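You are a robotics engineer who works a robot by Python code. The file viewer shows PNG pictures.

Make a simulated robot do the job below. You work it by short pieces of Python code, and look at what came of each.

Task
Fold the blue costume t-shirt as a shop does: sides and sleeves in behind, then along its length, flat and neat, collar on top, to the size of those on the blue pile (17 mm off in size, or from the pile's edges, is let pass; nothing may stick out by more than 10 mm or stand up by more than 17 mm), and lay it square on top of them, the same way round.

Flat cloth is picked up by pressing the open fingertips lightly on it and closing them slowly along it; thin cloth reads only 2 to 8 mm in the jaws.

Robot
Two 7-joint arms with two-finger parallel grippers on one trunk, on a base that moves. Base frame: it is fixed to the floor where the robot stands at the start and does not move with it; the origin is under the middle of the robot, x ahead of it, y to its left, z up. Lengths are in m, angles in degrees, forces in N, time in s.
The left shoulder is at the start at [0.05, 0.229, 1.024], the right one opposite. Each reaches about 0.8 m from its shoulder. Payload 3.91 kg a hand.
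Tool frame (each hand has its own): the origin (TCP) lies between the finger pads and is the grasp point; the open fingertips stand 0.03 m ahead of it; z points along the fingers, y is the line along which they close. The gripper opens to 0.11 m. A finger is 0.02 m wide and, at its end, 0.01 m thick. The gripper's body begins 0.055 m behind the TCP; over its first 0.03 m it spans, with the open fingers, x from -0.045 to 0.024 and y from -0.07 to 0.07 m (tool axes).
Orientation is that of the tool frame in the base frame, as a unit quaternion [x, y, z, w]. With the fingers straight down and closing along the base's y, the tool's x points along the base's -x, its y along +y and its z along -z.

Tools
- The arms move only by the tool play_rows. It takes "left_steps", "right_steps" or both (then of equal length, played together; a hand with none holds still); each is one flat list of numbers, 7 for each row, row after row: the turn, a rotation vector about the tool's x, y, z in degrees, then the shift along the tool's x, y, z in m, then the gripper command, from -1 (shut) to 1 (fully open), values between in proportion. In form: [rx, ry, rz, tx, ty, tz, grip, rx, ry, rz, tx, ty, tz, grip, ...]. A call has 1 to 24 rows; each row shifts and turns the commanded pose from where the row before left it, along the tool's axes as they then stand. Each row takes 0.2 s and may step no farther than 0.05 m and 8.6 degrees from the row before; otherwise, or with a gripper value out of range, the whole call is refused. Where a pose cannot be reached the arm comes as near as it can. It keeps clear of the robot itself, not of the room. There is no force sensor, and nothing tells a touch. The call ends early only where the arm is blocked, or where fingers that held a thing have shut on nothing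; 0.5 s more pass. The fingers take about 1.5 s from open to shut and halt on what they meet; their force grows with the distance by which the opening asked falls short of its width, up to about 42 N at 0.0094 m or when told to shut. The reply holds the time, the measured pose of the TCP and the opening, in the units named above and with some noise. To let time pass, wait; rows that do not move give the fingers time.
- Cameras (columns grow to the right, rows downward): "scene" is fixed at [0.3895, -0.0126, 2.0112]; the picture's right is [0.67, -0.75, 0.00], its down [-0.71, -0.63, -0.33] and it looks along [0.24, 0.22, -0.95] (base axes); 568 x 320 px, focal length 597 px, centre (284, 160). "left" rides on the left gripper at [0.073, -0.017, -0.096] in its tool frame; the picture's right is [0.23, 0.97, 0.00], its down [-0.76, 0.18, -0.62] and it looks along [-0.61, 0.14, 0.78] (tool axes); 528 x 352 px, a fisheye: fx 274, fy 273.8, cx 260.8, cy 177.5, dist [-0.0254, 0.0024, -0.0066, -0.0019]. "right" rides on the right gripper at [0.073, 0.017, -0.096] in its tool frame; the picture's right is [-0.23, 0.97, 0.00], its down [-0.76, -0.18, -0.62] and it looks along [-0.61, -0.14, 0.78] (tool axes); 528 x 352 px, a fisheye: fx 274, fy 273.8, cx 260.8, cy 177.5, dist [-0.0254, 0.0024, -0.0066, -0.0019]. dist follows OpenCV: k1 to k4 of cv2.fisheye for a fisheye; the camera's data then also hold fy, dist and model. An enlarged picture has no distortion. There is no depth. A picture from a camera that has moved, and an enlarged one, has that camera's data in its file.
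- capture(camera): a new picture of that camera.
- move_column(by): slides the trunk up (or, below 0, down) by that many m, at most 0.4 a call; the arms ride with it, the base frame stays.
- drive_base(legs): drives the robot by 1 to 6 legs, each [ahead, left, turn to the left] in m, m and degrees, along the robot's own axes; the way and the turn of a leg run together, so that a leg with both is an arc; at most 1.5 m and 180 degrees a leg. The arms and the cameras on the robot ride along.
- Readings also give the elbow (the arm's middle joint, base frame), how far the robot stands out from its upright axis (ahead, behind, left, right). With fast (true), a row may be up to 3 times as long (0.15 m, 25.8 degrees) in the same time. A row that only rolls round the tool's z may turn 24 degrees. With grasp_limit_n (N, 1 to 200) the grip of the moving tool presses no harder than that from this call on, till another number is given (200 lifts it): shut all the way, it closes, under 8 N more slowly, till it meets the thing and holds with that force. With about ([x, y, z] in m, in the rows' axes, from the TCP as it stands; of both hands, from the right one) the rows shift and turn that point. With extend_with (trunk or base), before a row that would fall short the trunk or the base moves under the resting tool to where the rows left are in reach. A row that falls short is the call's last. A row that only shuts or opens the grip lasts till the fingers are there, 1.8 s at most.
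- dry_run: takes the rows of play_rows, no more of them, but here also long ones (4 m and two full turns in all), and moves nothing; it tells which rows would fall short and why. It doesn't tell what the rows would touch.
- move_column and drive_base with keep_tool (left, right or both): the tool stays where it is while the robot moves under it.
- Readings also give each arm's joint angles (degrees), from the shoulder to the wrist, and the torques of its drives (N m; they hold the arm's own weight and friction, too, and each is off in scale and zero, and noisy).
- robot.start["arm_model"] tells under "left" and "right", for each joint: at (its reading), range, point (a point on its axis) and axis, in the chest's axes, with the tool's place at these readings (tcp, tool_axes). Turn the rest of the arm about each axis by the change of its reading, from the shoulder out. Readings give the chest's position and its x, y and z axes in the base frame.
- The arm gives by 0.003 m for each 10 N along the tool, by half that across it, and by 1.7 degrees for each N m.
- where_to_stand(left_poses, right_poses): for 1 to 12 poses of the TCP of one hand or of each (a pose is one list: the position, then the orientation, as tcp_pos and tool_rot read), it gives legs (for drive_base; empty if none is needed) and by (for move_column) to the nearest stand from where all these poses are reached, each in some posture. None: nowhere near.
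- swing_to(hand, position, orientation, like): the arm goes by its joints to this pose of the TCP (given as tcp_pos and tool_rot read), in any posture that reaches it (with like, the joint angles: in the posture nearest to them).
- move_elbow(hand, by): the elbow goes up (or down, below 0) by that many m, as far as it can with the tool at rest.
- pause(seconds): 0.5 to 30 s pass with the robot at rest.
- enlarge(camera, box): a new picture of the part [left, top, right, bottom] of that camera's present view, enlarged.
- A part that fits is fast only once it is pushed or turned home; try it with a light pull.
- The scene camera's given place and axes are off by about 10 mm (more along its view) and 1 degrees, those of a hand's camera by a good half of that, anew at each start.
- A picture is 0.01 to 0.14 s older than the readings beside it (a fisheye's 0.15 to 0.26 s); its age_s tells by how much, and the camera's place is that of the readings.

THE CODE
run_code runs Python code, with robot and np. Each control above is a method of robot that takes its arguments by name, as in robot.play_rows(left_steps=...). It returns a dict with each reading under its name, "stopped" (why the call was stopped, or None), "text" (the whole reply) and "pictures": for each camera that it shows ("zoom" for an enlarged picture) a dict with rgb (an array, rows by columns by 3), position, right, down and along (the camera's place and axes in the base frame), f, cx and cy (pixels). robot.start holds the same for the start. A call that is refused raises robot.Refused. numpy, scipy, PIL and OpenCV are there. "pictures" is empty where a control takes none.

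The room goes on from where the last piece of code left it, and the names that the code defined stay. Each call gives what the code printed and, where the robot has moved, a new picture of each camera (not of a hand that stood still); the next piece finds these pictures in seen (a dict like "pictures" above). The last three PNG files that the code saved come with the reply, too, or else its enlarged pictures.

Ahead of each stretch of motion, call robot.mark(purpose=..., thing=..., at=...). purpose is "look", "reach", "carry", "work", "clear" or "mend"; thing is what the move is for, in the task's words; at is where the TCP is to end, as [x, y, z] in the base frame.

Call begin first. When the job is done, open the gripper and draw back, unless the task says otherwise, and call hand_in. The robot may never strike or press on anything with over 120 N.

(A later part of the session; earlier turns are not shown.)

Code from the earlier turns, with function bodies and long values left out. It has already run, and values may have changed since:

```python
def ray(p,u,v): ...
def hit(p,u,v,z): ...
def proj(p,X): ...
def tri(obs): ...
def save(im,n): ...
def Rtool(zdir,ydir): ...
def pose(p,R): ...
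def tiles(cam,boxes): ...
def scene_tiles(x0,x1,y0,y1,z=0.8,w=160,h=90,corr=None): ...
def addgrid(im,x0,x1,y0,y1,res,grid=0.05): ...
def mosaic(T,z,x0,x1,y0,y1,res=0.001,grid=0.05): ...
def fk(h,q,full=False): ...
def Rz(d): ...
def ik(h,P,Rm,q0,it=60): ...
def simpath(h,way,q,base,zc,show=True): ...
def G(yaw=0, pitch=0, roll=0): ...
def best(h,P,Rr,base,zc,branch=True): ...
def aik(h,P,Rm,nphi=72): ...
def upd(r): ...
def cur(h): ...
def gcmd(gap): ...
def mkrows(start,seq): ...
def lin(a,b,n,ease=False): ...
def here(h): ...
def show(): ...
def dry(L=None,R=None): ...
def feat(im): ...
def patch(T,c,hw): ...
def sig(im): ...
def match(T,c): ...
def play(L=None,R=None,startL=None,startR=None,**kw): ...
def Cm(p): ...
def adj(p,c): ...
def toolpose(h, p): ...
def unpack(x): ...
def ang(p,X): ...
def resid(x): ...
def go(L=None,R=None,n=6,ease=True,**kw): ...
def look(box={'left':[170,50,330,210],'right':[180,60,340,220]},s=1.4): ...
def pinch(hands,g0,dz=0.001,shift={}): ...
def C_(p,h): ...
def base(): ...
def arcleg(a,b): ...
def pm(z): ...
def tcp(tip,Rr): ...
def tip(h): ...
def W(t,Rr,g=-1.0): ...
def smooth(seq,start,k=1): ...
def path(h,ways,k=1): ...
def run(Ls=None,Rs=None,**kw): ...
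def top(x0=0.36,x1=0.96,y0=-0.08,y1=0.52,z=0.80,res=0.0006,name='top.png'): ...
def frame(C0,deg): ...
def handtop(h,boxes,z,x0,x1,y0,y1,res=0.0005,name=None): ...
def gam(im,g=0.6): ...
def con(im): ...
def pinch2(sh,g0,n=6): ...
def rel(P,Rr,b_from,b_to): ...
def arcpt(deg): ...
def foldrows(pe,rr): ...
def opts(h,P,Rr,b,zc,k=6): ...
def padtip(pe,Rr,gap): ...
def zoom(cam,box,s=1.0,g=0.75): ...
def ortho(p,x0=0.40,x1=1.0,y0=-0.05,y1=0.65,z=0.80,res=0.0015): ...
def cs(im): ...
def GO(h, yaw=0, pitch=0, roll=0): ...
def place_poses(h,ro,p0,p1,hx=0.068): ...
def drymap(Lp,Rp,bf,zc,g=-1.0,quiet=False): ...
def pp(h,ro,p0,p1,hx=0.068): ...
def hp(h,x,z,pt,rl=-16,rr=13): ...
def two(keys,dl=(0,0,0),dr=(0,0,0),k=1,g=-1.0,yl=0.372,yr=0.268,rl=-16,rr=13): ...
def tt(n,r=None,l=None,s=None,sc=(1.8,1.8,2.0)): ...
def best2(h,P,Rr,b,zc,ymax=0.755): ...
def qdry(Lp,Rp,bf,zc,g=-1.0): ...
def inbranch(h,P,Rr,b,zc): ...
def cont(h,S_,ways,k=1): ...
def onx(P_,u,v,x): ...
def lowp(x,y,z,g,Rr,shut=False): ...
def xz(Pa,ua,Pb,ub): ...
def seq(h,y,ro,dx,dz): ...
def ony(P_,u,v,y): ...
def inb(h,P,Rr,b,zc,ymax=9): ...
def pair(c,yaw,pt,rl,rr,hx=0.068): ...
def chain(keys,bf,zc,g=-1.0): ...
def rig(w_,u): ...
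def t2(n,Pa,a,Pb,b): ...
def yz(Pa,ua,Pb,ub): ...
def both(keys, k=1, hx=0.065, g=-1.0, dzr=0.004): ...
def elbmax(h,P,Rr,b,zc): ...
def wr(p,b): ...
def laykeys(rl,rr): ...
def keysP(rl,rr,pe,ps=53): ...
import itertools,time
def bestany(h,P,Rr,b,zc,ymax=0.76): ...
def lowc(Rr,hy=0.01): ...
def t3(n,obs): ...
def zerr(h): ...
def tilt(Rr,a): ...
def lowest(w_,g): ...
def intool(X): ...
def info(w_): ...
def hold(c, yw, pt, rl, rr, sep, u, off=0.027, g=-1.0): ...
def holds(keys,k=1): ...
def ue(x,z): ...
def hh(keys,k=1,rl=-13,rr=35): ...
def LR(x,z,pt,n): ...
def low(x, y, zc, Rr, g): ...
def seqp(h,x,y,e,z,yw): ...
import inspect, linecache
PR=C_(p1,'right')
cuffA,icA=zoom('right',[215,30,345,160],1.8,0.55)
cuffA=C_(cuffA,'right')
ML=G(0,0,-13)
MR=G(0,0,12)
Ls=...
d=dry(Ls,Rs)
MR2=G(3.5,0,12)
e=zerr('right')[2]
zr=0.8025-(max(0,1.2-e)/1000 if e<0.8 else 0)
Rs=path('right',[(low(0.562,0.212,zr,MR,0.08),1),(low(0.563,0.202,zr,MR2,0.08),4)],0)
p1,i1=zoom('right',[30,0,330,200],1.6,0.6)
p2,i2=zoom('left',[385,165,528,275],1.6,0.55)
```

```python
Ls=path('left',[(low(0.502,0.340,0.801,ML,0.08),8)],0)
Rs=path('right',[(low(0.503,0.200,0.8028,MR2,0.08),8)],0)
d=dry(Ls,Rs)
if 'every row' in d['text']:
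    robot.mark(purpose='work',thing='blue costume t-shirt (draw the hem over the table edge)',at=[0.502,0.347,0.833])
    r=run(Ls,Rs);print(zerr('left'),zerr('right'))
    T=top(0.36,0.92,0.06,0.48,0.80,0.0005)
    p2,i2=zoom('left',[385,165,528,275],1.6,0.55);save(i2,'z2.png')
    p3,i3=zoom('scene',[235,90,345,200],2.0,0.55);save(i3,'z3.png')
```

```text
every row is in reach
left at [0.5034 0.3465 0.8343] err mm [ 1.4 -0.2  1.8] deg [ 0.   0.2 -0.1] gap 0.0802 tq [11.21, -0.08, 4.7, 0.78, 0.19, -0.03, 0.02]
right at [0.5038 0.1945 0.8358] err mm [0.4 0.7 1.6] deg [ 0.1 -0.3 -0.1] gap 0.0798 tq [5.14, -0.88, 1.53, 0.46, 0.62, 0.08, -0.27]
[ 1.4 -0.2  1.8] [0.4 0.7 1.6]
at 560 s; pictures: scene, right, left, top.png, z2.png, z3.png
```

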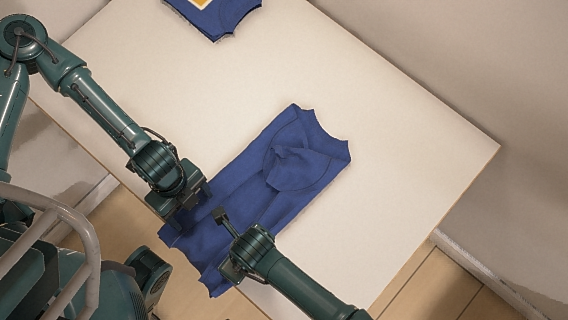

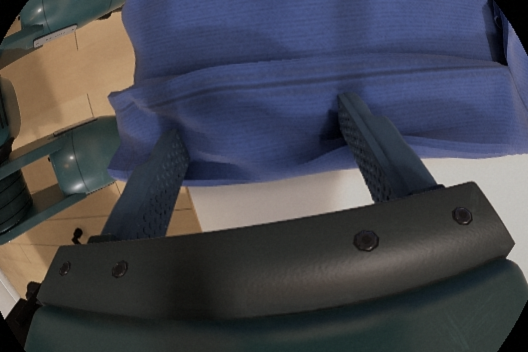

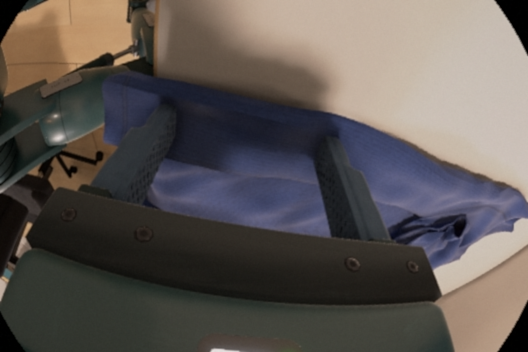

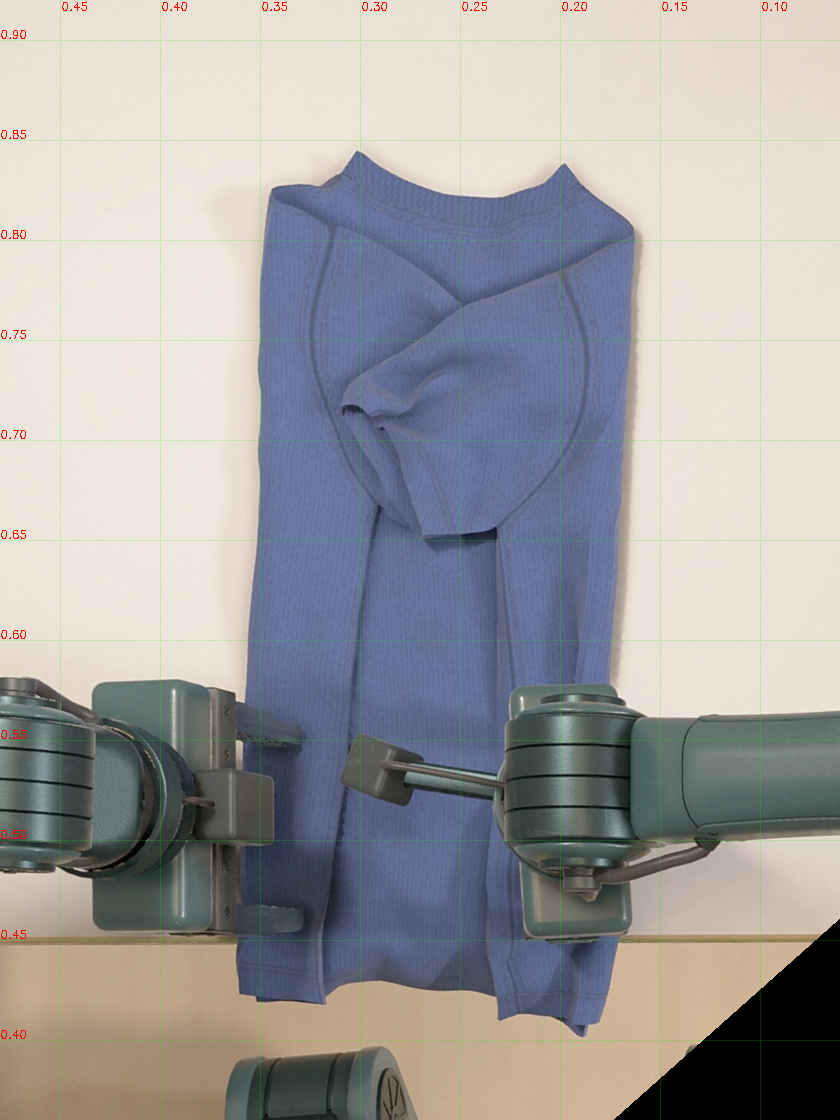

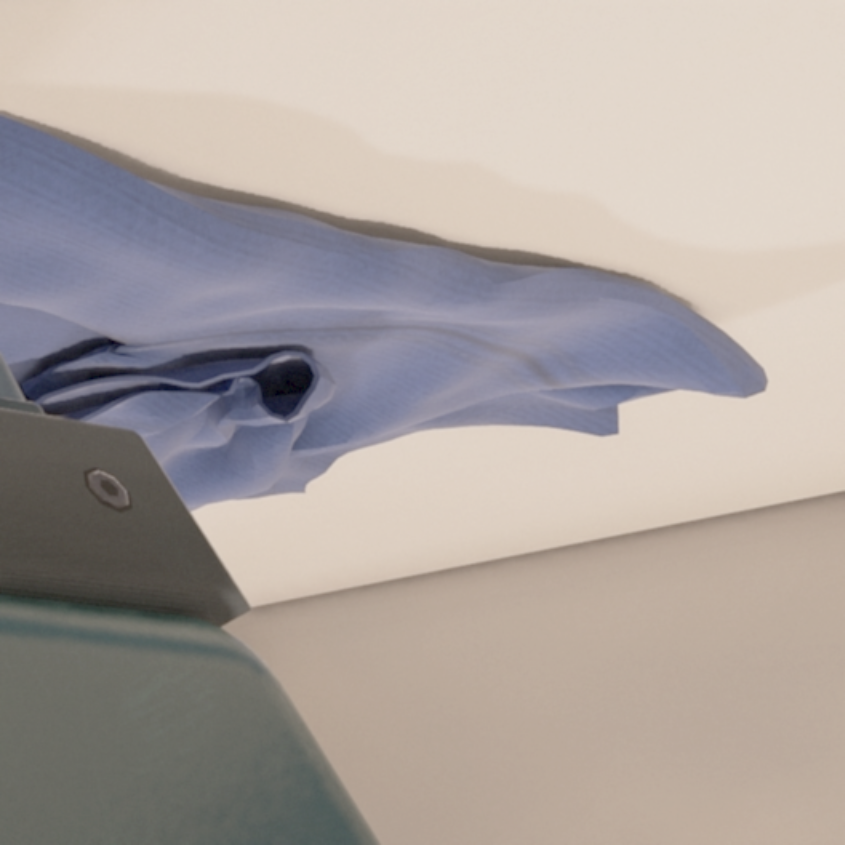

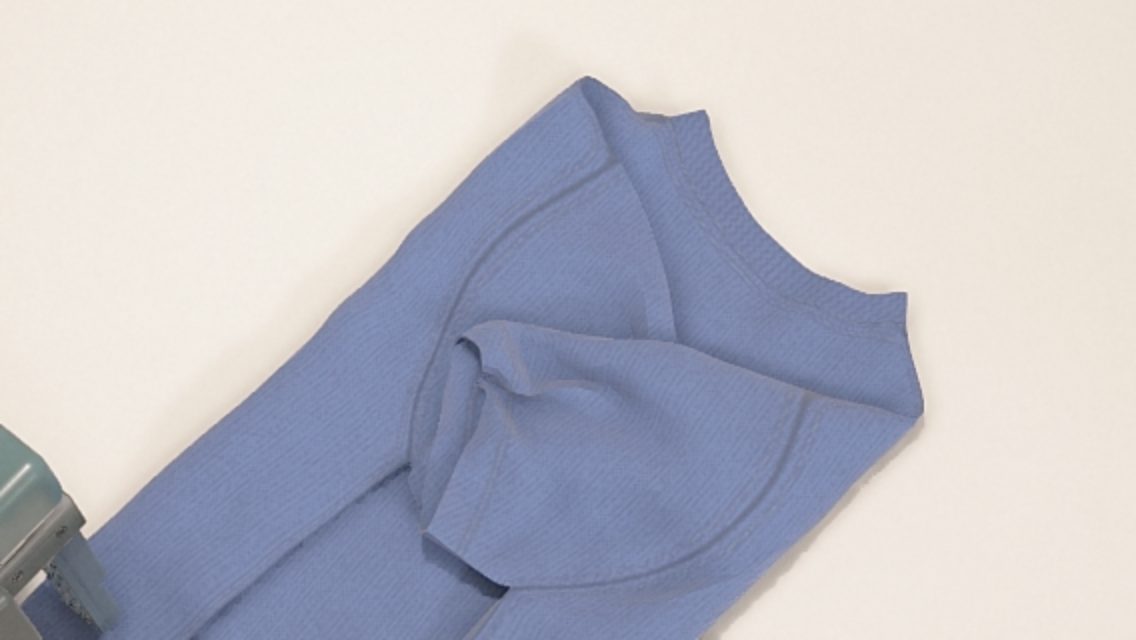

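```python
PL=C_(p2,'left');PS=C_(p3,'scene')
t3('L shoulder',[(PL,(764,384),1.6),(PS,(586,76),2.0)])
t3('L collar tip',[(PL,(618,433),1.6),(PS,(705,110),2.0)])
t3('R collar tip',[(PL,(304,490),1.6),(PS,(906,293),2.0)])
t3('cuff far',[(PL,(318,380),1.6),(PS,(462,340),2.0)])
t3('cuff top',[(PL,(287,420),1.6),(PS,(480,345),2.0)])
t3('cuff kink',[(PL,(250,385),1.6),(PS,(480,383),2.0)])
t3('L armpit',[(PL,(110,342),1.6),(PS,(408,466),2.0)])
```

```text
L shoulder [0.8204 0.3399 0.8147] [array([0.3, 0.1]), array([0. , 0.1])]
L collar tip [0.8413 0.2991 0.8101] [array([-0.8,  0. ]), array([-0.1, -0.3])]
R collar tip [0.8385 0.1981 0.7991] [array([0. , 0.1]), array([-0. ,  0.1])]
cuff far [0.7122 0.3049 0.8148] [array([-2.2, -0.1]), array([-0.2, -1. ])]
cuff top [0.7112 0.2946 0.8235] [array([4.6, 0.5]), array([0.2, 2.3])]
cuff kink [0.7056 0.2903 0.8107] [array([-3.1, -0.2]), array([-0.2, -1.6])]
L armpit [0.6645 0.2885 0.8021] [array([3.9, 0.4]), array([-0.1,  2.3])]
at 560 s; pictures: none, as the robot has not moved
```

```python
PLr=G(22,-1,-6);PRr=G(-2,0,10);gl=0.087
Ls=path('left',[(low(0.502,0.340,0.825,ML,0.08),2),(low(0.54,0.338,0.852,G(4,0,-12),0.08),2),(low(0.74,0.317,0.852,PLr,gl),6),(low(0.761,0.315,0.835,PLr,gl),2)],1)
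Rs=path('right',[(low(0.503,0.200,0.827,MR2,0.08),2),(low(0.54,0.196,0.852,G(2,0,12),0.08),2),(low(0.715,0.180,0.848,PRr,0.10),6),(low(0.735,0.179,0.835,PRr,0.10),2)],1)
Ls=cont('left',Ls,[(low(0.761,0.315,0.815,PLr,gl),2),(low(0.761,0.315,0.8015,PLr,gl),3)],0)
Rs=cont('right',Rs,[(low(0.735,0.179,0.817,PRr,0.10),2),(low(0.735,0.179,0.8035,PRr,0.10),3)],0)
d=dry(Ls,Rs)
if 'every row' in d['text']:
    robot.mark(purpose='work',thing='blue costume t-shirt (pat the cuff and side folds flat)',at=[0.761,0.318,0.833])
    r=run(Ls,Rs);print(zerr('left'),zerr('right'))
    look({'left':[90,0,450,230],'right':[90,0,450,230]},1.4)
```

```text
every row is in reach
left at [0.7611 0.3182 0.8338] err mm [0.8 0.1 0.5] deg [-0.   0.2 -0.2] gap 0.087 tq [17.84, 0.15, 5.34, -0.49, 0.12, -0.09, -0.06]
right at [0.7346 0.1747 0.8366] err mm [-0.2  0.9  1.8] deg [ 0.1 -0.3  0.2] gap 0.0996 tq [8.27, 0.23, 2.35, -0.61, -0.01, -0.17, -0.19]
[0.8 0.1 0.5] [-0.2  0.9  1.8]
at 564 s; pictures: scene, right, left, look.png
```

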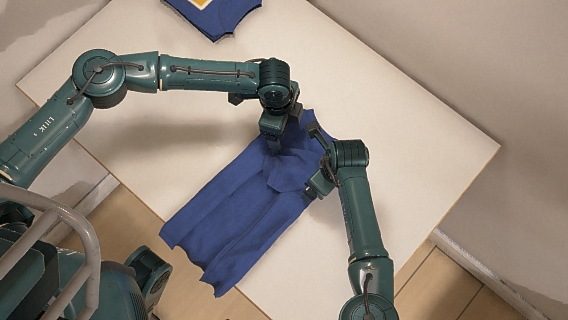

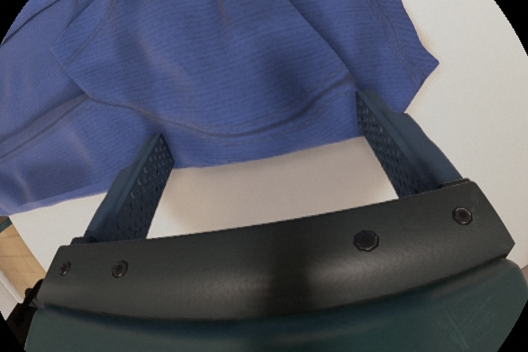

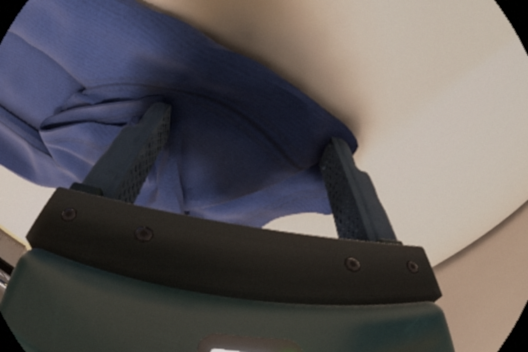

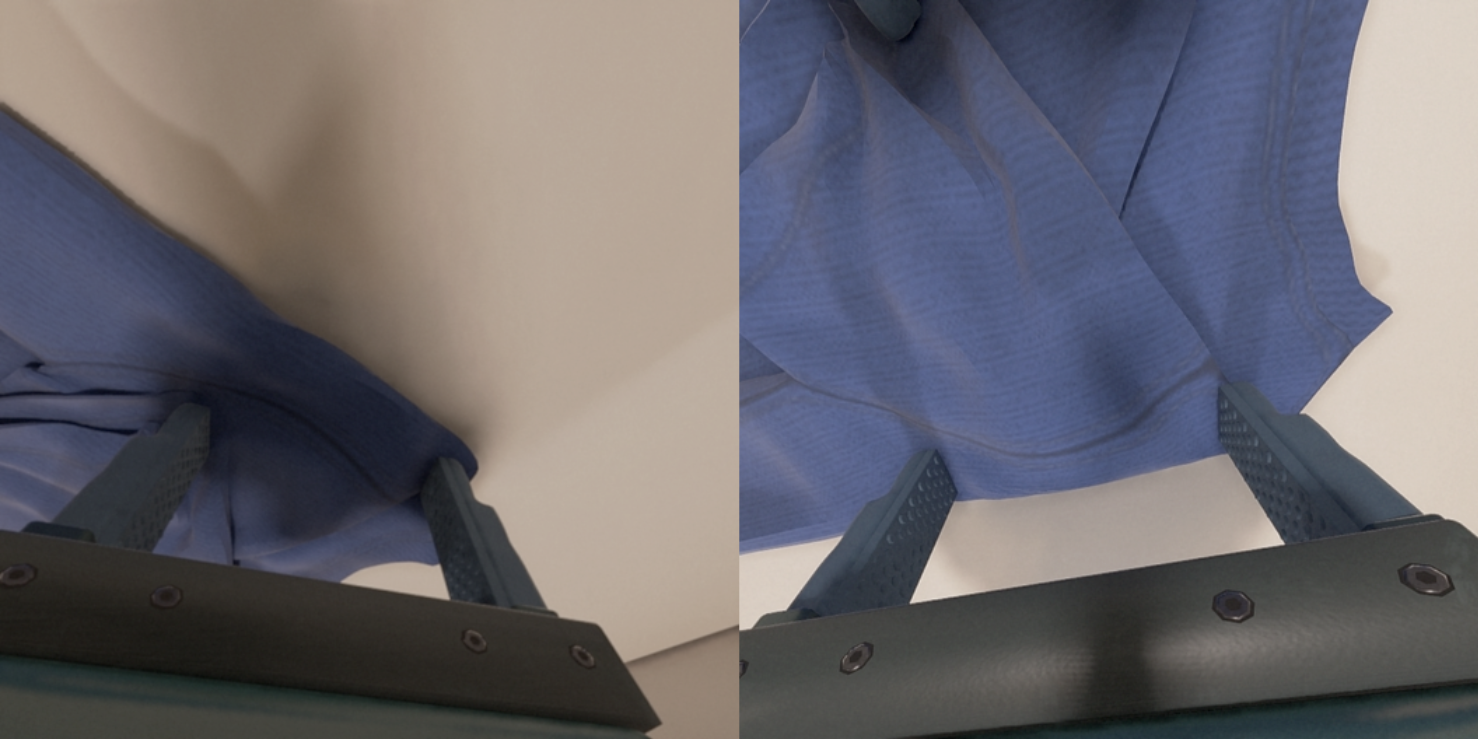

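```python
Ls=path('left',[(low(0.761,0.315,0.799,PLr,gl),1),(low(0.761,0.315,0.799,PLr,gl),1),(low(0.761,0.315,0.825,PLr,gl),2),(low(0.745,0.335,0.865,G(14,4,-10),0.07),2),(low(0.70,0.355,0.885,G(6,14,-14),0.055),2)],0)
Rs=path('right',[(low(0.735,0.179,0.8033,PRr,0.10),2),(low(0.735,0.179,0.827,PRr,0.10),2),(low(0.725,0.180,0.865,G(-2,5,12),0.08),2),(low(0.69,0.180,0.885,G(-2,14,14),0.055),2)],0)
d=dry(Ls,Rs)
if 'every row' in d['text']:
    r=run(Ls,Rs)
    T=top(0.36,0.92,0.06,0.48,0.80,0.0005)
    p2,i2=zoom('left',[180,60,400,260],1.6,0.55);save(i2,'z2.png')
    p1,i1=zoom('right',[180,0,400,200],1.6,0.55);save(i1,'z1.png')
```

```text
every row is in reach
left at [0.6932 0.3621 0.9245] err mm [ 1.   0.6 -0.2] deg [-0.1 -0.2  0.2] gap 0.0555 tq [16.7, -0.09, 8.25, -0.79, 0.06, 0.25, -0.08]
right at [0.6826 0.1733 0.9242] err mm [-0.1  0.3 -0.5] deg [-0.1 -0.4  0.1] gap 0.0551 tq [7.98, -1.01, 4.13, -1.34, 0.1, -0.2, -0.19]
at 566 s; pictures: scene, right, left, top.png, z2.png, z1.png
```

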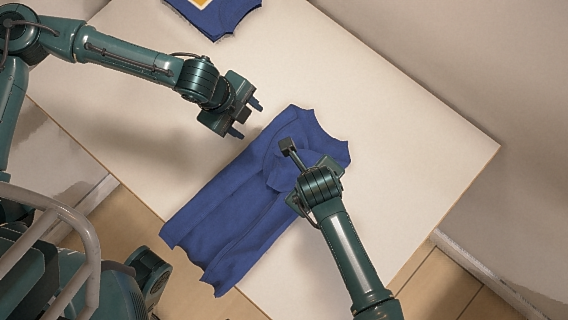

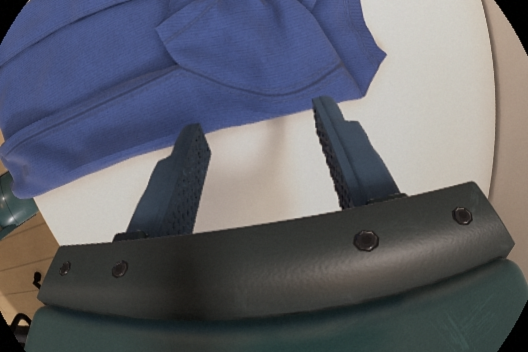

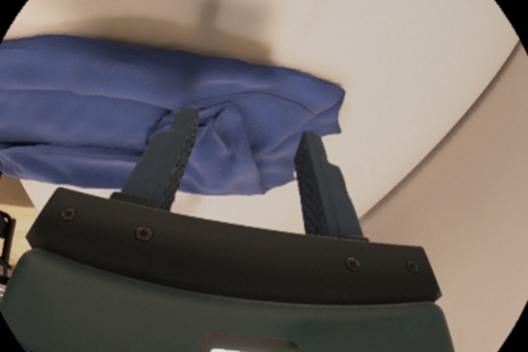

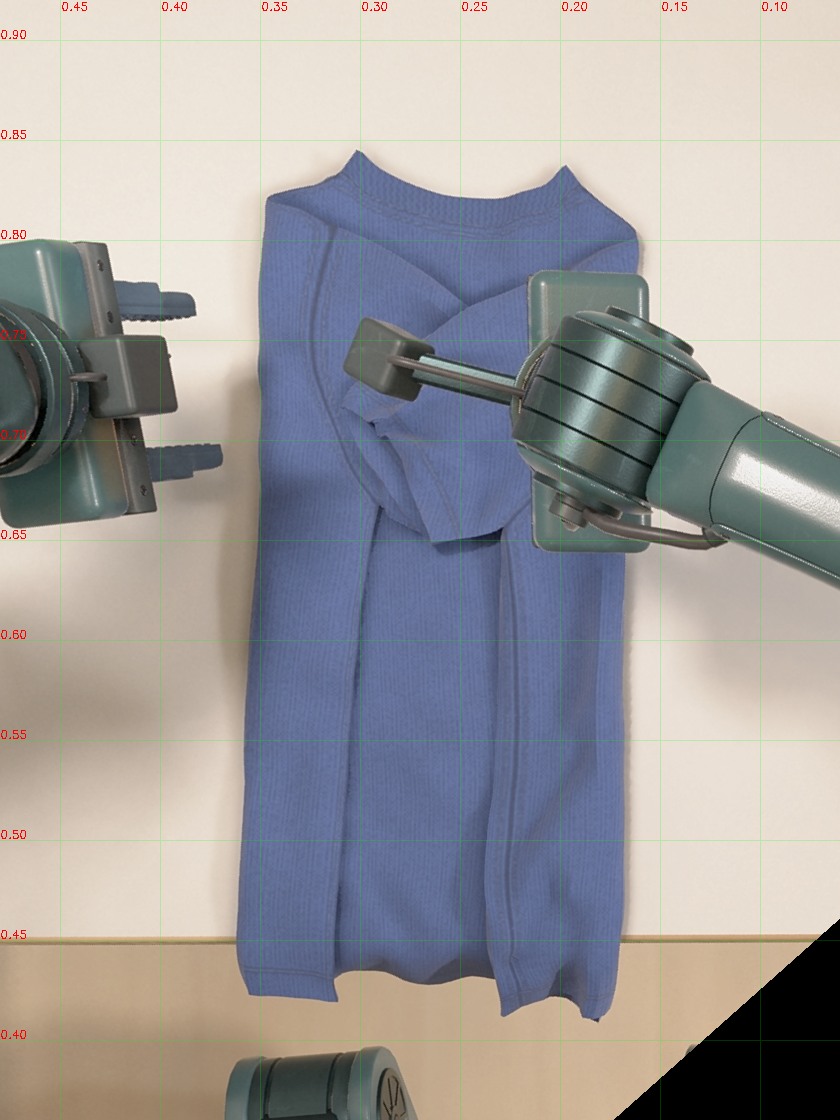

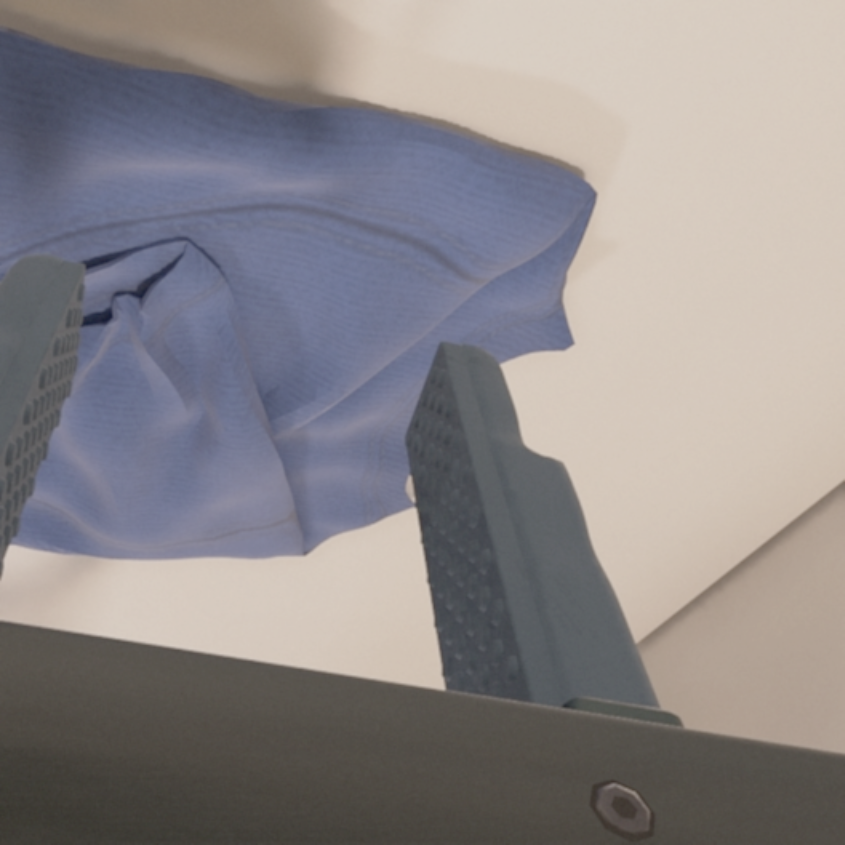

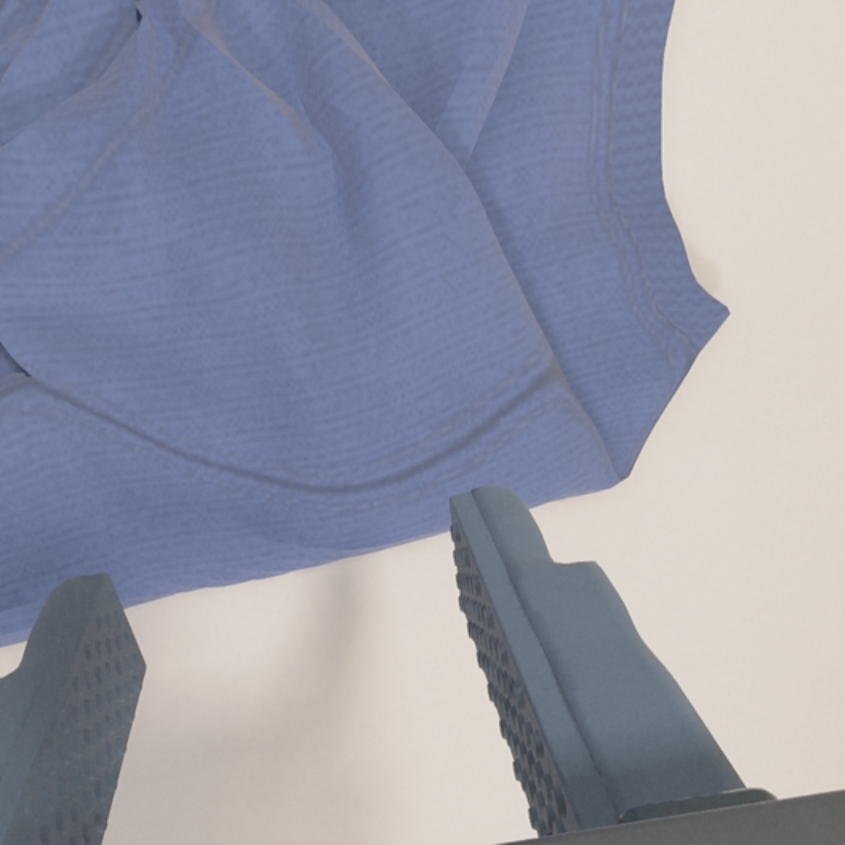

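```python
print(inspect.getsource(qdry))
KL=G(-2,52,-16);KR=G(-2,52,15)
for bx in (-0.03,0.0,0.03):
  for zc in (1.03,1.06,1.09):
    row=[]
    for h,y,ro in (('left',0.33,-16),('right',0.205,15)):
        s=[]
        for x,z,pt in ((0.412,0.828,52),(0.425,0.79,52),(0.455,0.836,42),(0.53,0.929,20),(0.60,0.975,14)):
            Rr=G(-2,pt,ro);s.append(inb(h,tcp([x,y,z],Rr),Rr,(bx,0.268,0),zc)[0])
        row.append(s)
    print(bx,zc,row)
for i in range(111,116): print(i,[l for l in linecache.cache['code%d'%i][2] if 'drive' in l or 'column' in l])
```

```text
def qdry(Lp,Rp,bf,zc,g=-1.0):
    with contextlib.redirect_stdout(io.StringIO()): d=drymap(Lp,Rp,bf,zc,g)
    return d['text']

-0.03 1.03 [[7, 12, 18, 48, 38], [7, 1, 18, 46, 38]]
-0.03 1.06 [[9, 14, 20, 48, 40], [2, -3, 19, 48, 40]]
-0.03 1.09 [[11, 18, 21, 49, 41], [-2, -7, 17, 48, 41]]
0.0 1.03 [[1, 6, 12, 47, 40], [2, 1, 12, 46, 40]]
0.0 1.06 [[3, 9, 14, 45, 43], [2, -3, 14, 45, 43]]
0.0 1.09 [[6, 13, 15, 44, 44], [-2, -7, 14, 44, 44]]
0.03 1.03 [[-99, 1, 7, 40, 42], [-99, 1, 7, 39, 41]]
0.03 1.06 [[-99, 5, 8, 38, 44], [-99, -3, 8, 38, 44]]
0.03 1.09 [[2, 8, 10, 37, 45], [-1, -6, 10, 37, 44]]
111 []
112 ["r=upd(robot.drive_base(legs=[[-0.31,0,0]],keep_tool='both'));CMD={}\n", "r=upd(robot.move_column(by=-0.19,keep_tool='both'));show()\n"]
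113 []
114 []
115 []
at 566 s; pictures: none, as the robot has not moved
```

```python
out=[]
for bx,by,zc,p0 in itertools.product((-0.06,-0.03),(0.24,0.268,0.295),(1.0,1.03,1.09),(48,52)):
    row=[]
    for h,y,ros in (('left',0.33,(-14,-18,-22)),('right',0.205,(12,16,20,24))):
        rr_=[]
        for ro in ros:
            s=[inb(h,tcp([x,y,z],G(-2,pt,ro)),G(-2,pt,ro),(bx,by,0),zc)[0] for x,z,pt in ((0.412,0.828,p0),(0.425,0.79,p0),(0.60,0.975,14))]
            rr_.append(min(s))
        row.append(rr_)
    print(bx,by,zc,p0,row)
Rr=G(-2,52,15);print(inb('right',tcp([0.425,0.205,0.79],Rr),Rr,(-0.03,0.268,0),1.03))
print([j['range'] for j in robot.start['arm_model']['right']['joints']] if 'joints' in robot.start['arm_model']['right'] else robot.start['arm_model']['right'])
```

```text
-0.06 0.24 1.0 48 [[11, 11, 11], [-50, 15, 13, 11]]
-0.06 0.24 1.0 52 [[9, 9, 10], [-50, 10, 6, 5]]
-0.06 0.24 1.03 48 [[12, 12, 12], [15, 10, 7, 6]]
-0.06 0.24 1.03 52 [[10, 10, 11], [10, 4, 0, -1]]
-0.06 0.24 1.09 48 [[16, 16, 16], [6, 1, -3, -3]]
-0.06 0.24 1.09 52 [[15, 15, 16], [2, -4, -10, -10]]
-0.06 0.268 1.0 48 [[13, 12, 12], [13, 12, 12, 12]]
-0.06 0.268 1.0 52 [[11, 11, 11], [11, 7, 5, 6]]
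-0.06 0.268 1.03 48 [[14, 13, 14], [12, 8, 7, 7]]
-0.06 0.268 1.03 52 [[12, 12, 12], [6, 2, 0, 1]]
-0.06 0.268 1.09 48 [[17, 17, 18], [2, -2, -3, -2]]
-0.06 0.268 1.09 52 [[17, 17, 17], [-2, -8, -10, -9]]
-0.06 0.295 1.0 48 [[-50, 14, 14], [11, 10, 10, 10]]
-0.06 0.295 1.0 52 [[-50, 13, 13], [9, 6, 6, 8]]
-0.06 0.295 1.03 48 [[16, 16, 15], [10, 7, 8, 9]]
-0.06 0.295 1.03 52 [[15, 14, 14], [3, 0, 1, 2]]
-0.06 0.295 1.09 48 [[20, 19, 19], [-1, -3, -2, 0]]
-0.06 0.295 1.09 52 [[19, 19, 19], [-6, -10, -9, -9]]
-0.03 0.24 1.0 48 [[5, 5, 5], [11, 9, 9, 8]]
-0.03 0.24 1.0 52 [[3, 3, 4], [9, 8, 4, 2]]
-0.03 0.24 1.03 48 [[6, 6, 6], [12, 9, 5, 3]]
-0.03 0.24 1.03 52 [[5, 5, 5], [10, 4, -2, -4]]
-0.03 0.24 1.09 48 [[10, 10, 11], [6, -1, -6, -7]]
-0.03 0.24 1.09 52 [[9, 10, 10], [2, -4, -11, -14]]
-0.03 0.268 1.0 48 [[7, 7, 6], [8, 7, 6, 6]]
-0.03 0.268 1.0 52 [[5, 5, 5], [6, 5, 3, 3]]
-0.03 0.268 1.03 48 [[8, 8, 8], [9, 6, 4, 4]]
-0.03 0.268 1.03 52 [[7, 6, 7], [6, 0, -3, -3]]
-0.03 0.268 1.09 48 [[12, 12, 12], [1, -4, -7, -6]]
-0.03 0.268 1.09 52 [[11, 11, 11], [-2, -9, -14, -14]]
-0.03 0.295 1.0 48 [[10, 9, 8], [5, 5, 4, 4]]
-0.03 0.295 1.0 52 [[8, 7, 7], [4, 3, 3, 3]]
-0.03 0.295 1.03 48 [[11, 10, 10], [6, 5, 4, 6]]
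-0.03 0.295 1.03 52 [[9, 9, 9], [2, -2, -3, -1]]
-0.03 0.295 1.09 48 [[14, 14, 14], [-3, -7, -6, -5]]
-0.03 0.295 1.09 52 [[14, 13, 13], [-7, -13, -14, -13]]
(1, array([ 109,   24, -135,  132, -163,   67,   44]), array([ 0.3 , -0.07,  1.11]))
{'at': [139.26, 11.43, -107.66, 75.87, -42.38, 97.38, -119.93], 'range': [[-66.0, 170.0], [-23.0, 147.0], [-147.0, 147.0], [2.0, 144.0], [-164.0, 164.0], [-115.0, 115.0], [-172.0, 172.0]], 'point': [[0.05, -0.1646, 0.0], [0.05, -0.229, 0.0], [0.1095, -0.2474, 0.0691], [0.2554, -0.2718, 0.2291], [0.3139, -0.1979, 0.2561], [0.4156, -0.023, 0.2822], [0.4157, -0.023, 0.2272]], 'axis': [[0.0, -1.0, 0.0], [0.7577, 0.0, -0.6526], [0.6397, -0.1982, 0.7427], [-0.6827, 0.2974, 0.6674], [0.4986, 0.8573, 0.1281], [-0.8643, 0.5029, -0.0015], [0.0011, -0.0011, -1.0]], 'slides': [False, False, False, False, False, False, False], 'tcp': [0.4158, -0.0232, 0.0922], 'tool_axes': [[-1.0, 0.0045, -0.0011], [0.0045, 1.0, -0.0011], [0.0011, -0.0011, -1.0]]}
at 566 s; pictures: none, as the robot has not moved
```

```python
robot.mark(purpose='reach',thing='blue costume t-shirt (overhanging hem)',at=[0.39,0.338,0.847])
r=upd(robot.drive_base(legs=[arcleg(base(),(-0.06,0.258,0))]));CMD={}
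if not r['stopped']:
    r=upd(robot.move_column(by=-0.06));CMD={}
show();print(tip('left'),tip('right'))
g40=gcmd(0.04);KL=G(-2,50,-16);KR=G(-2,50,13)
Ls=path('left',[(W([0.43,0.331,0.84],G(0,32,-15),g40),3),(W([0.405,0.332,0.828],KL,g40),3)],1)
Rs=path('right',[(W([0.425,0.18,0.842],G(-2,32,13),g40),3),(W([0.400,0.203,0.831],KR,g40),3)],1)
d=dry(Ls,Rs)
if 'every row' in d['text'] and not r['stopped']:
    r=run(Ls,Rs);show()
    T=top(0.36,0.92,0.06,0.48,0.80,0.0005)
    p1,i1=zoom('right',[170,10,370,200],1.8,0.6);p2,i2=zoom('left',[170,40,360,230],1.8,0.6);save(i1,'z1.png');save(i2,'z2.png')
```

```text
left [0.45, 0.3359, 0.8649] [0.67, 0.722, 0.008, 0.171] gap 0.0555 q [100.8, 32.8, -101.7, 99.6, 88.9, -65.2, -17.8] tq [15.91, 0.32, 7.53, -0.72, -0.07, 0.47, 0.02] elb [0.2579, 0.64, 1.0779]
right [0.4384, 0.1478, 0.8646] [0.697, 0.696, 0.171, 0.005] gap 0.0551 q [104.7, 39.0, -106.6, 104.1, -87.8, 61.9, -24.9] tq [7.97, -0.78, 3.63, -0.67, -0.13, -0.35, -0.19] elb [0.2381, -0.1501, 1.09]
base [-0.0575, 0.2574, -0.1] chest [-0.0583, 0.2587, 1.0314] out [0.56, 0.3, 0.44, 0.48] t 569.6
[0.45773327 0.32936902 0.8366592 ] [0.44576377 0.15473539 0.83635685]
every row is in reach
left at [0.3831 0.3411 0.8461] err mm [-0.1  0.1 -0.4] deg [-0.1 -0.1  0.3] gap 0.0395 tq [12.51, 0.04, 6.73, 0.09, -0.34, -0.02, -0.1]
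right at [0.3773 0.1971 0.849 ] err mm [-0.1  0.1 -0.8] deg [ 0.   0.1 -0.2] gap 0.0403 tq [6.84, -0.47, 2.65, -0.25, -0.88, 0.12, -0.21]
left [0.3831, 0.3411, 0.8461] [0.685, 0.583, 0.201, 0.389] gap 0.0395 q [94.3, 43.5, -110.0, 133.7, 26.0, -64.5, 11.7] tq [12.51, 0.04, 6.73, 0.09, -0.34, -0.02, -0.1] elb [0.229, 0.6879, 1.041]
right [0.3773, 0.1971, 0.849] [0.616, 0.659, 0.365, 0.231] gap 0.0403 q [100.6, 32.6, -114.6, 132.6, -150.2, 73.5, 23.3] tq [6.84, -0.47, 2.65, -0.25, -0.88, 0.12, -0.21] elb [0.2601, -0.1219, 1.0718]
base [-0.0575, 0.2574, -0.1] chest [-0.0585, 0.2588, 1.03] out [0.49, 0.3, 0.5, 0.45] t 571.2
at 571 s; pictures: scene, right, left, top.png, z1.png, z2.png
```

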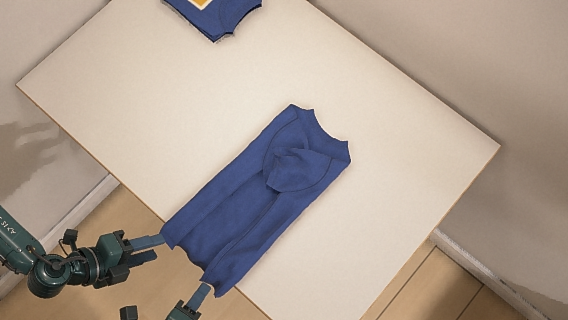

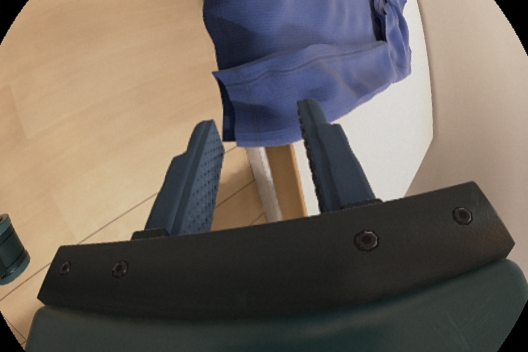

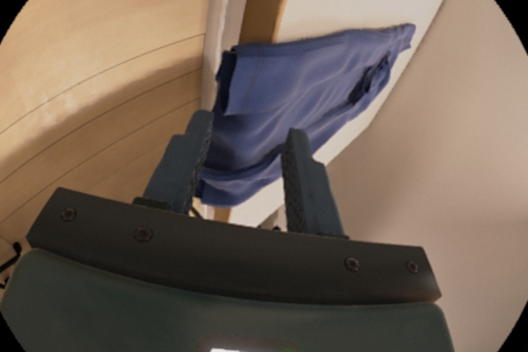

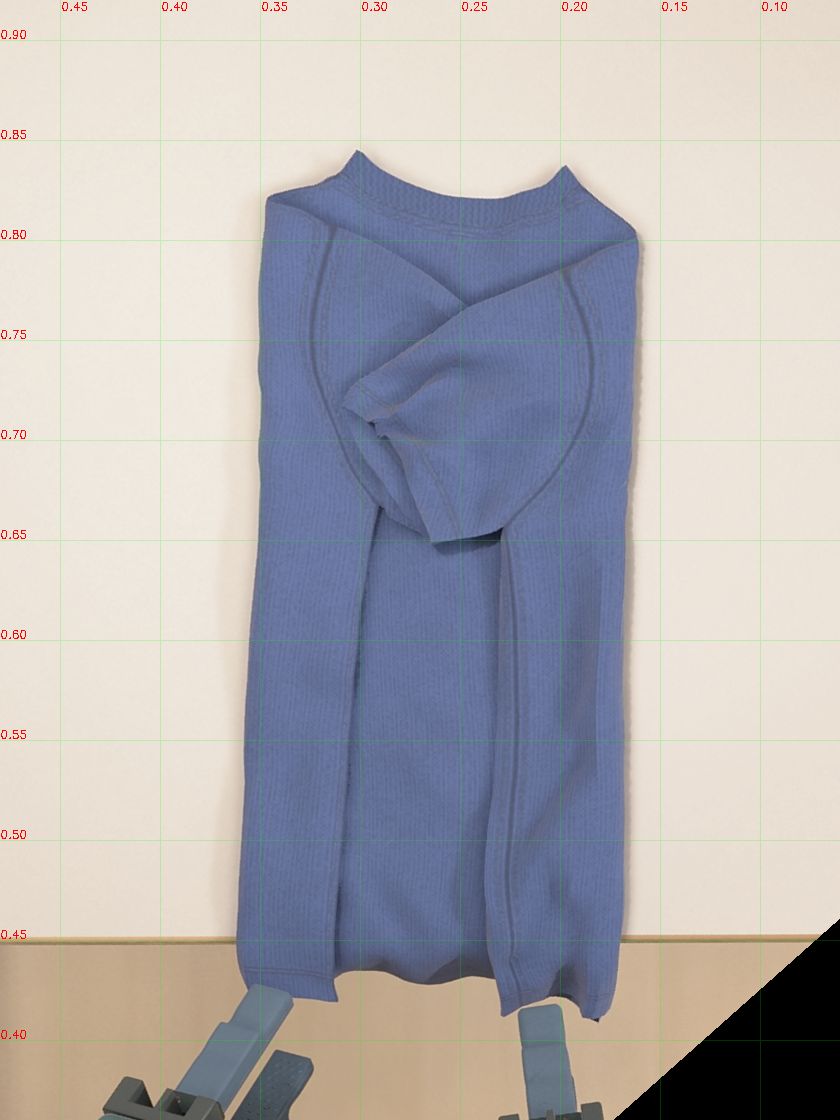

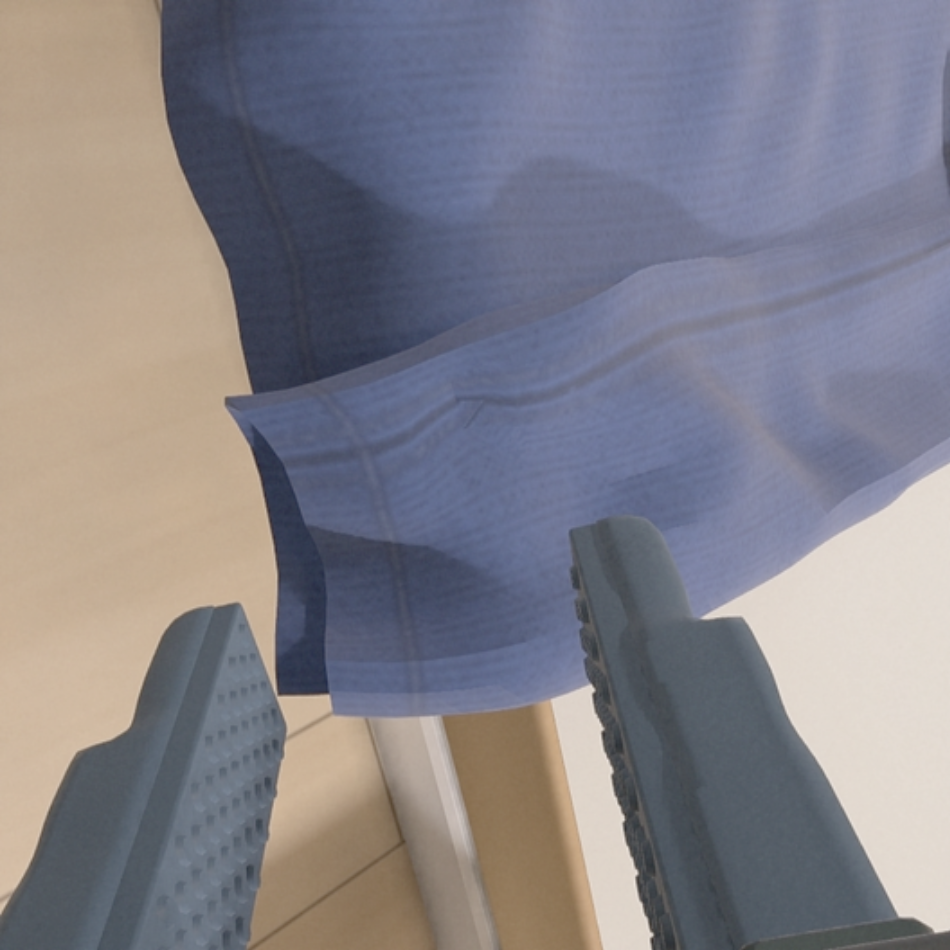

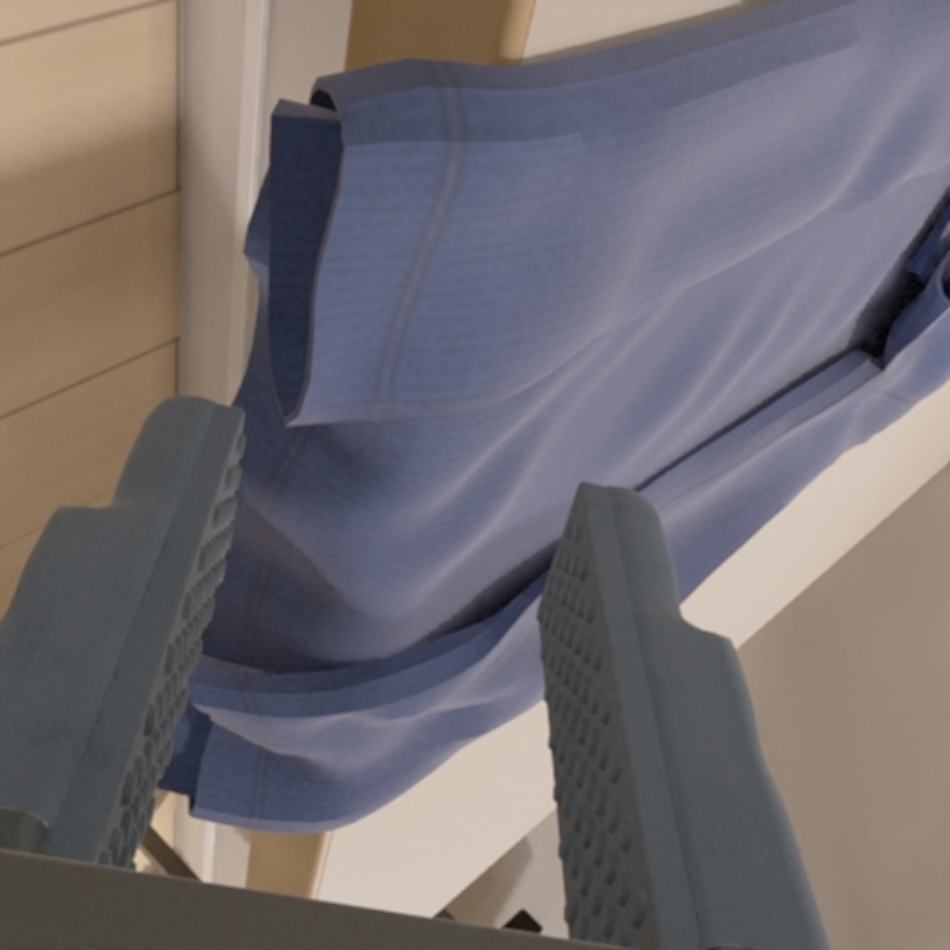

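```python
PR,PL=C_(p1,'right'),C_(p2,'left')
p3,i3=zoom('scene',[148,215,238,305],2.2,0.55);save(i3,'z3.png');PS=C_(p3,'scene')
t3('R flap inner corner',[(PR,(227,400),1.8),(PL,(188,688),1.8)])
t3('R top outer corner',[(PR,(332,712),1.8),(PL,(195,815),1.8)])
t3('R inner-layer corner',[(PR,(278,693),1.8),(PL,(160,788),1.8)])
print('table edge R',hit(PR,552/1.8,705/1.8,0.7965+0.004),hit(PR,595/1.8,940/1.8,0.8005),'L',hit(PL,533/1.8,10/1.8,0.7965),hit(PL,325/1.8,850/1.8,0.7965))
print('bottom',onx(PR,443/1.8,720/1.8,0.449),onx(PL,350/1.8,30/1.8,0.449))
for n,P_,uv in (('R mid',PR,(162,60)),('R mid',PR,(228,270)),('R mid',PR,(252,390)),('R',PR,(275,540)),('L front',PL,(245,250)),('L front',PL,(258,290)),('L front',PL,(240,395)),('L back',PL,(272,110)),('L flap',PL,(288,422)),('L flap',PL,(340,140))):
    print(n,[onx(P_,uv[0]/1.8,uv[1]/1.8,x)[1:] for x in (0.415,0.425,0.435)])
```

```text
R flap inner corner [0.4128 0.2335 0.783 ] [array([-9.1,  3.1]), array([ 7.2, -0.4])]
R top outer corner [0.4128 0.1819 0.7861] [array([-6.7,  2.4]), array([ 5.1, -0.4])]
R inner-layer corner [0.4097 0.1863 0.7769] [array([-6.6,  2.4]), array([ 5.2, -0.6])]
table edge R [0.45594695 0.16600626 0.8005    ] [0.45419599 0.11203765 0.8005    ] L [0.45092216 0.36859774 0.7965    ] [0.45057424 0.1286929  0.7965    ]
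bottom [0.449  0.1641 0.7771] [0.449  0.3521 0.7676]
R mid [array([0.2749, 0.7929]), array([0.2783, 0.7802]), array([0.2818, 0.7675])]
R mid [array([0.2498, 0.7937]), array([0.2509, 0.7811]), array([0.2519, 0.7685])]
R mid [array([0.2342, 0.7911]), array([0.2337, 0.7783]), array([0.2333, 0.7655])]
R [array([0.2119, 0.7857]), array([0.2094, 0.7723]), array([0.2068, 0.7589])]
L front [array([0.3397, 0.7855]), array([0.3289, 0.7747]), array([0.3181, 0.7638])]
L front [array([0.3353, 0.7886]), array([0.324, 0.778]), array([0.3127, 0.7675])]
L front [array([0.3148, 0.7864]), array([0.3013, 0.7757]), array([0.2878, 0.7649])]
L back [array([0.361 , 0.7887]), array([0.3525, 0.7781]), array([0.3439, 0.7676])]
L flap [array([0.3177, 0.7969]), array([0.3045, 0.7872]), array([0.2913, 0.7776])]
L flap [array([0.3636, 0.8   ]), array([0.3554, 0.7907]), array([0.3471, 0.7814])]
at 571 s; pictures: z3.png
```

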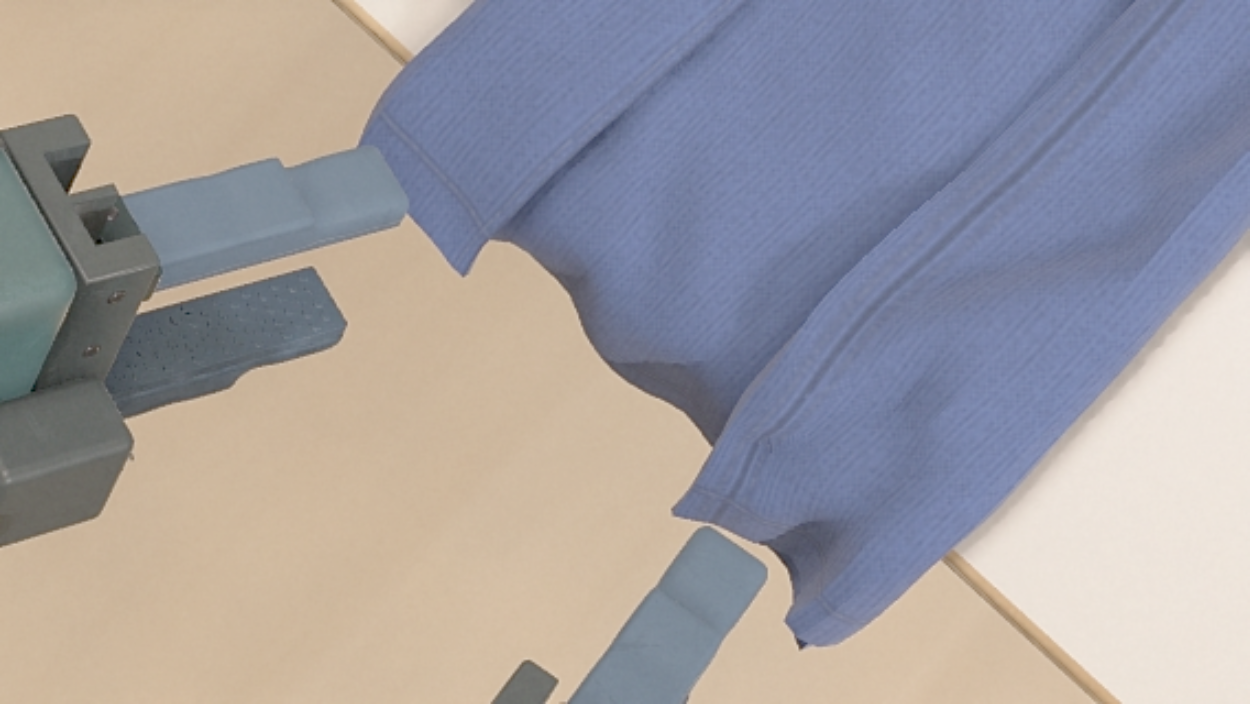

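```python
Ls=path('left',[(lowp(0.402,0.336,0.772,0.08,KL),3),(lowp(0.418,0.334,0.753,0.093,KL),2),(lowp(0.440,0.332,0.753,0.093,KL),2)],0)
Rs=path('right',[(lowp(0.398,0.201,0.772,0.08,KR),3),(lowp(0.416,0.203,0.752,0.098,KR),2),(lowp(0.443,0.204,0.752,0.098,KR),2)],0)
d=dry(Ls,Rs)
if 'every row' in d['text']:
    robot.mark(purpose='reach',thing='blue costume t-shirt (overhanging hem)',at=[0.447,0.34,0.807])
    r=run(Ls,Rs)
    look({'left':[120,30,380,240],'right':[130,20,390,230]},1.4)
```

```text
every row is in reach
left at [0.4483 0.3397 0.8061] err mm [ 0.2 -0.3 -1.1] deg [-0. -0.  0.] gap 0.0927 tq [14.29, 0.96, 7.51, 0.42, -0.35, 0.07, -0.04]
right at [0.4521 0.1967 0.8087] err mm [ 0.2 -0.2  0.4] deg [ 0.  -0.1 -0.1] gap 0.0977 tq [8.3, 0.34, 3.79, 0.27, -0.62, 0.12, -0.21]
at 574 s; pictures: scene, right, left, look.png
```

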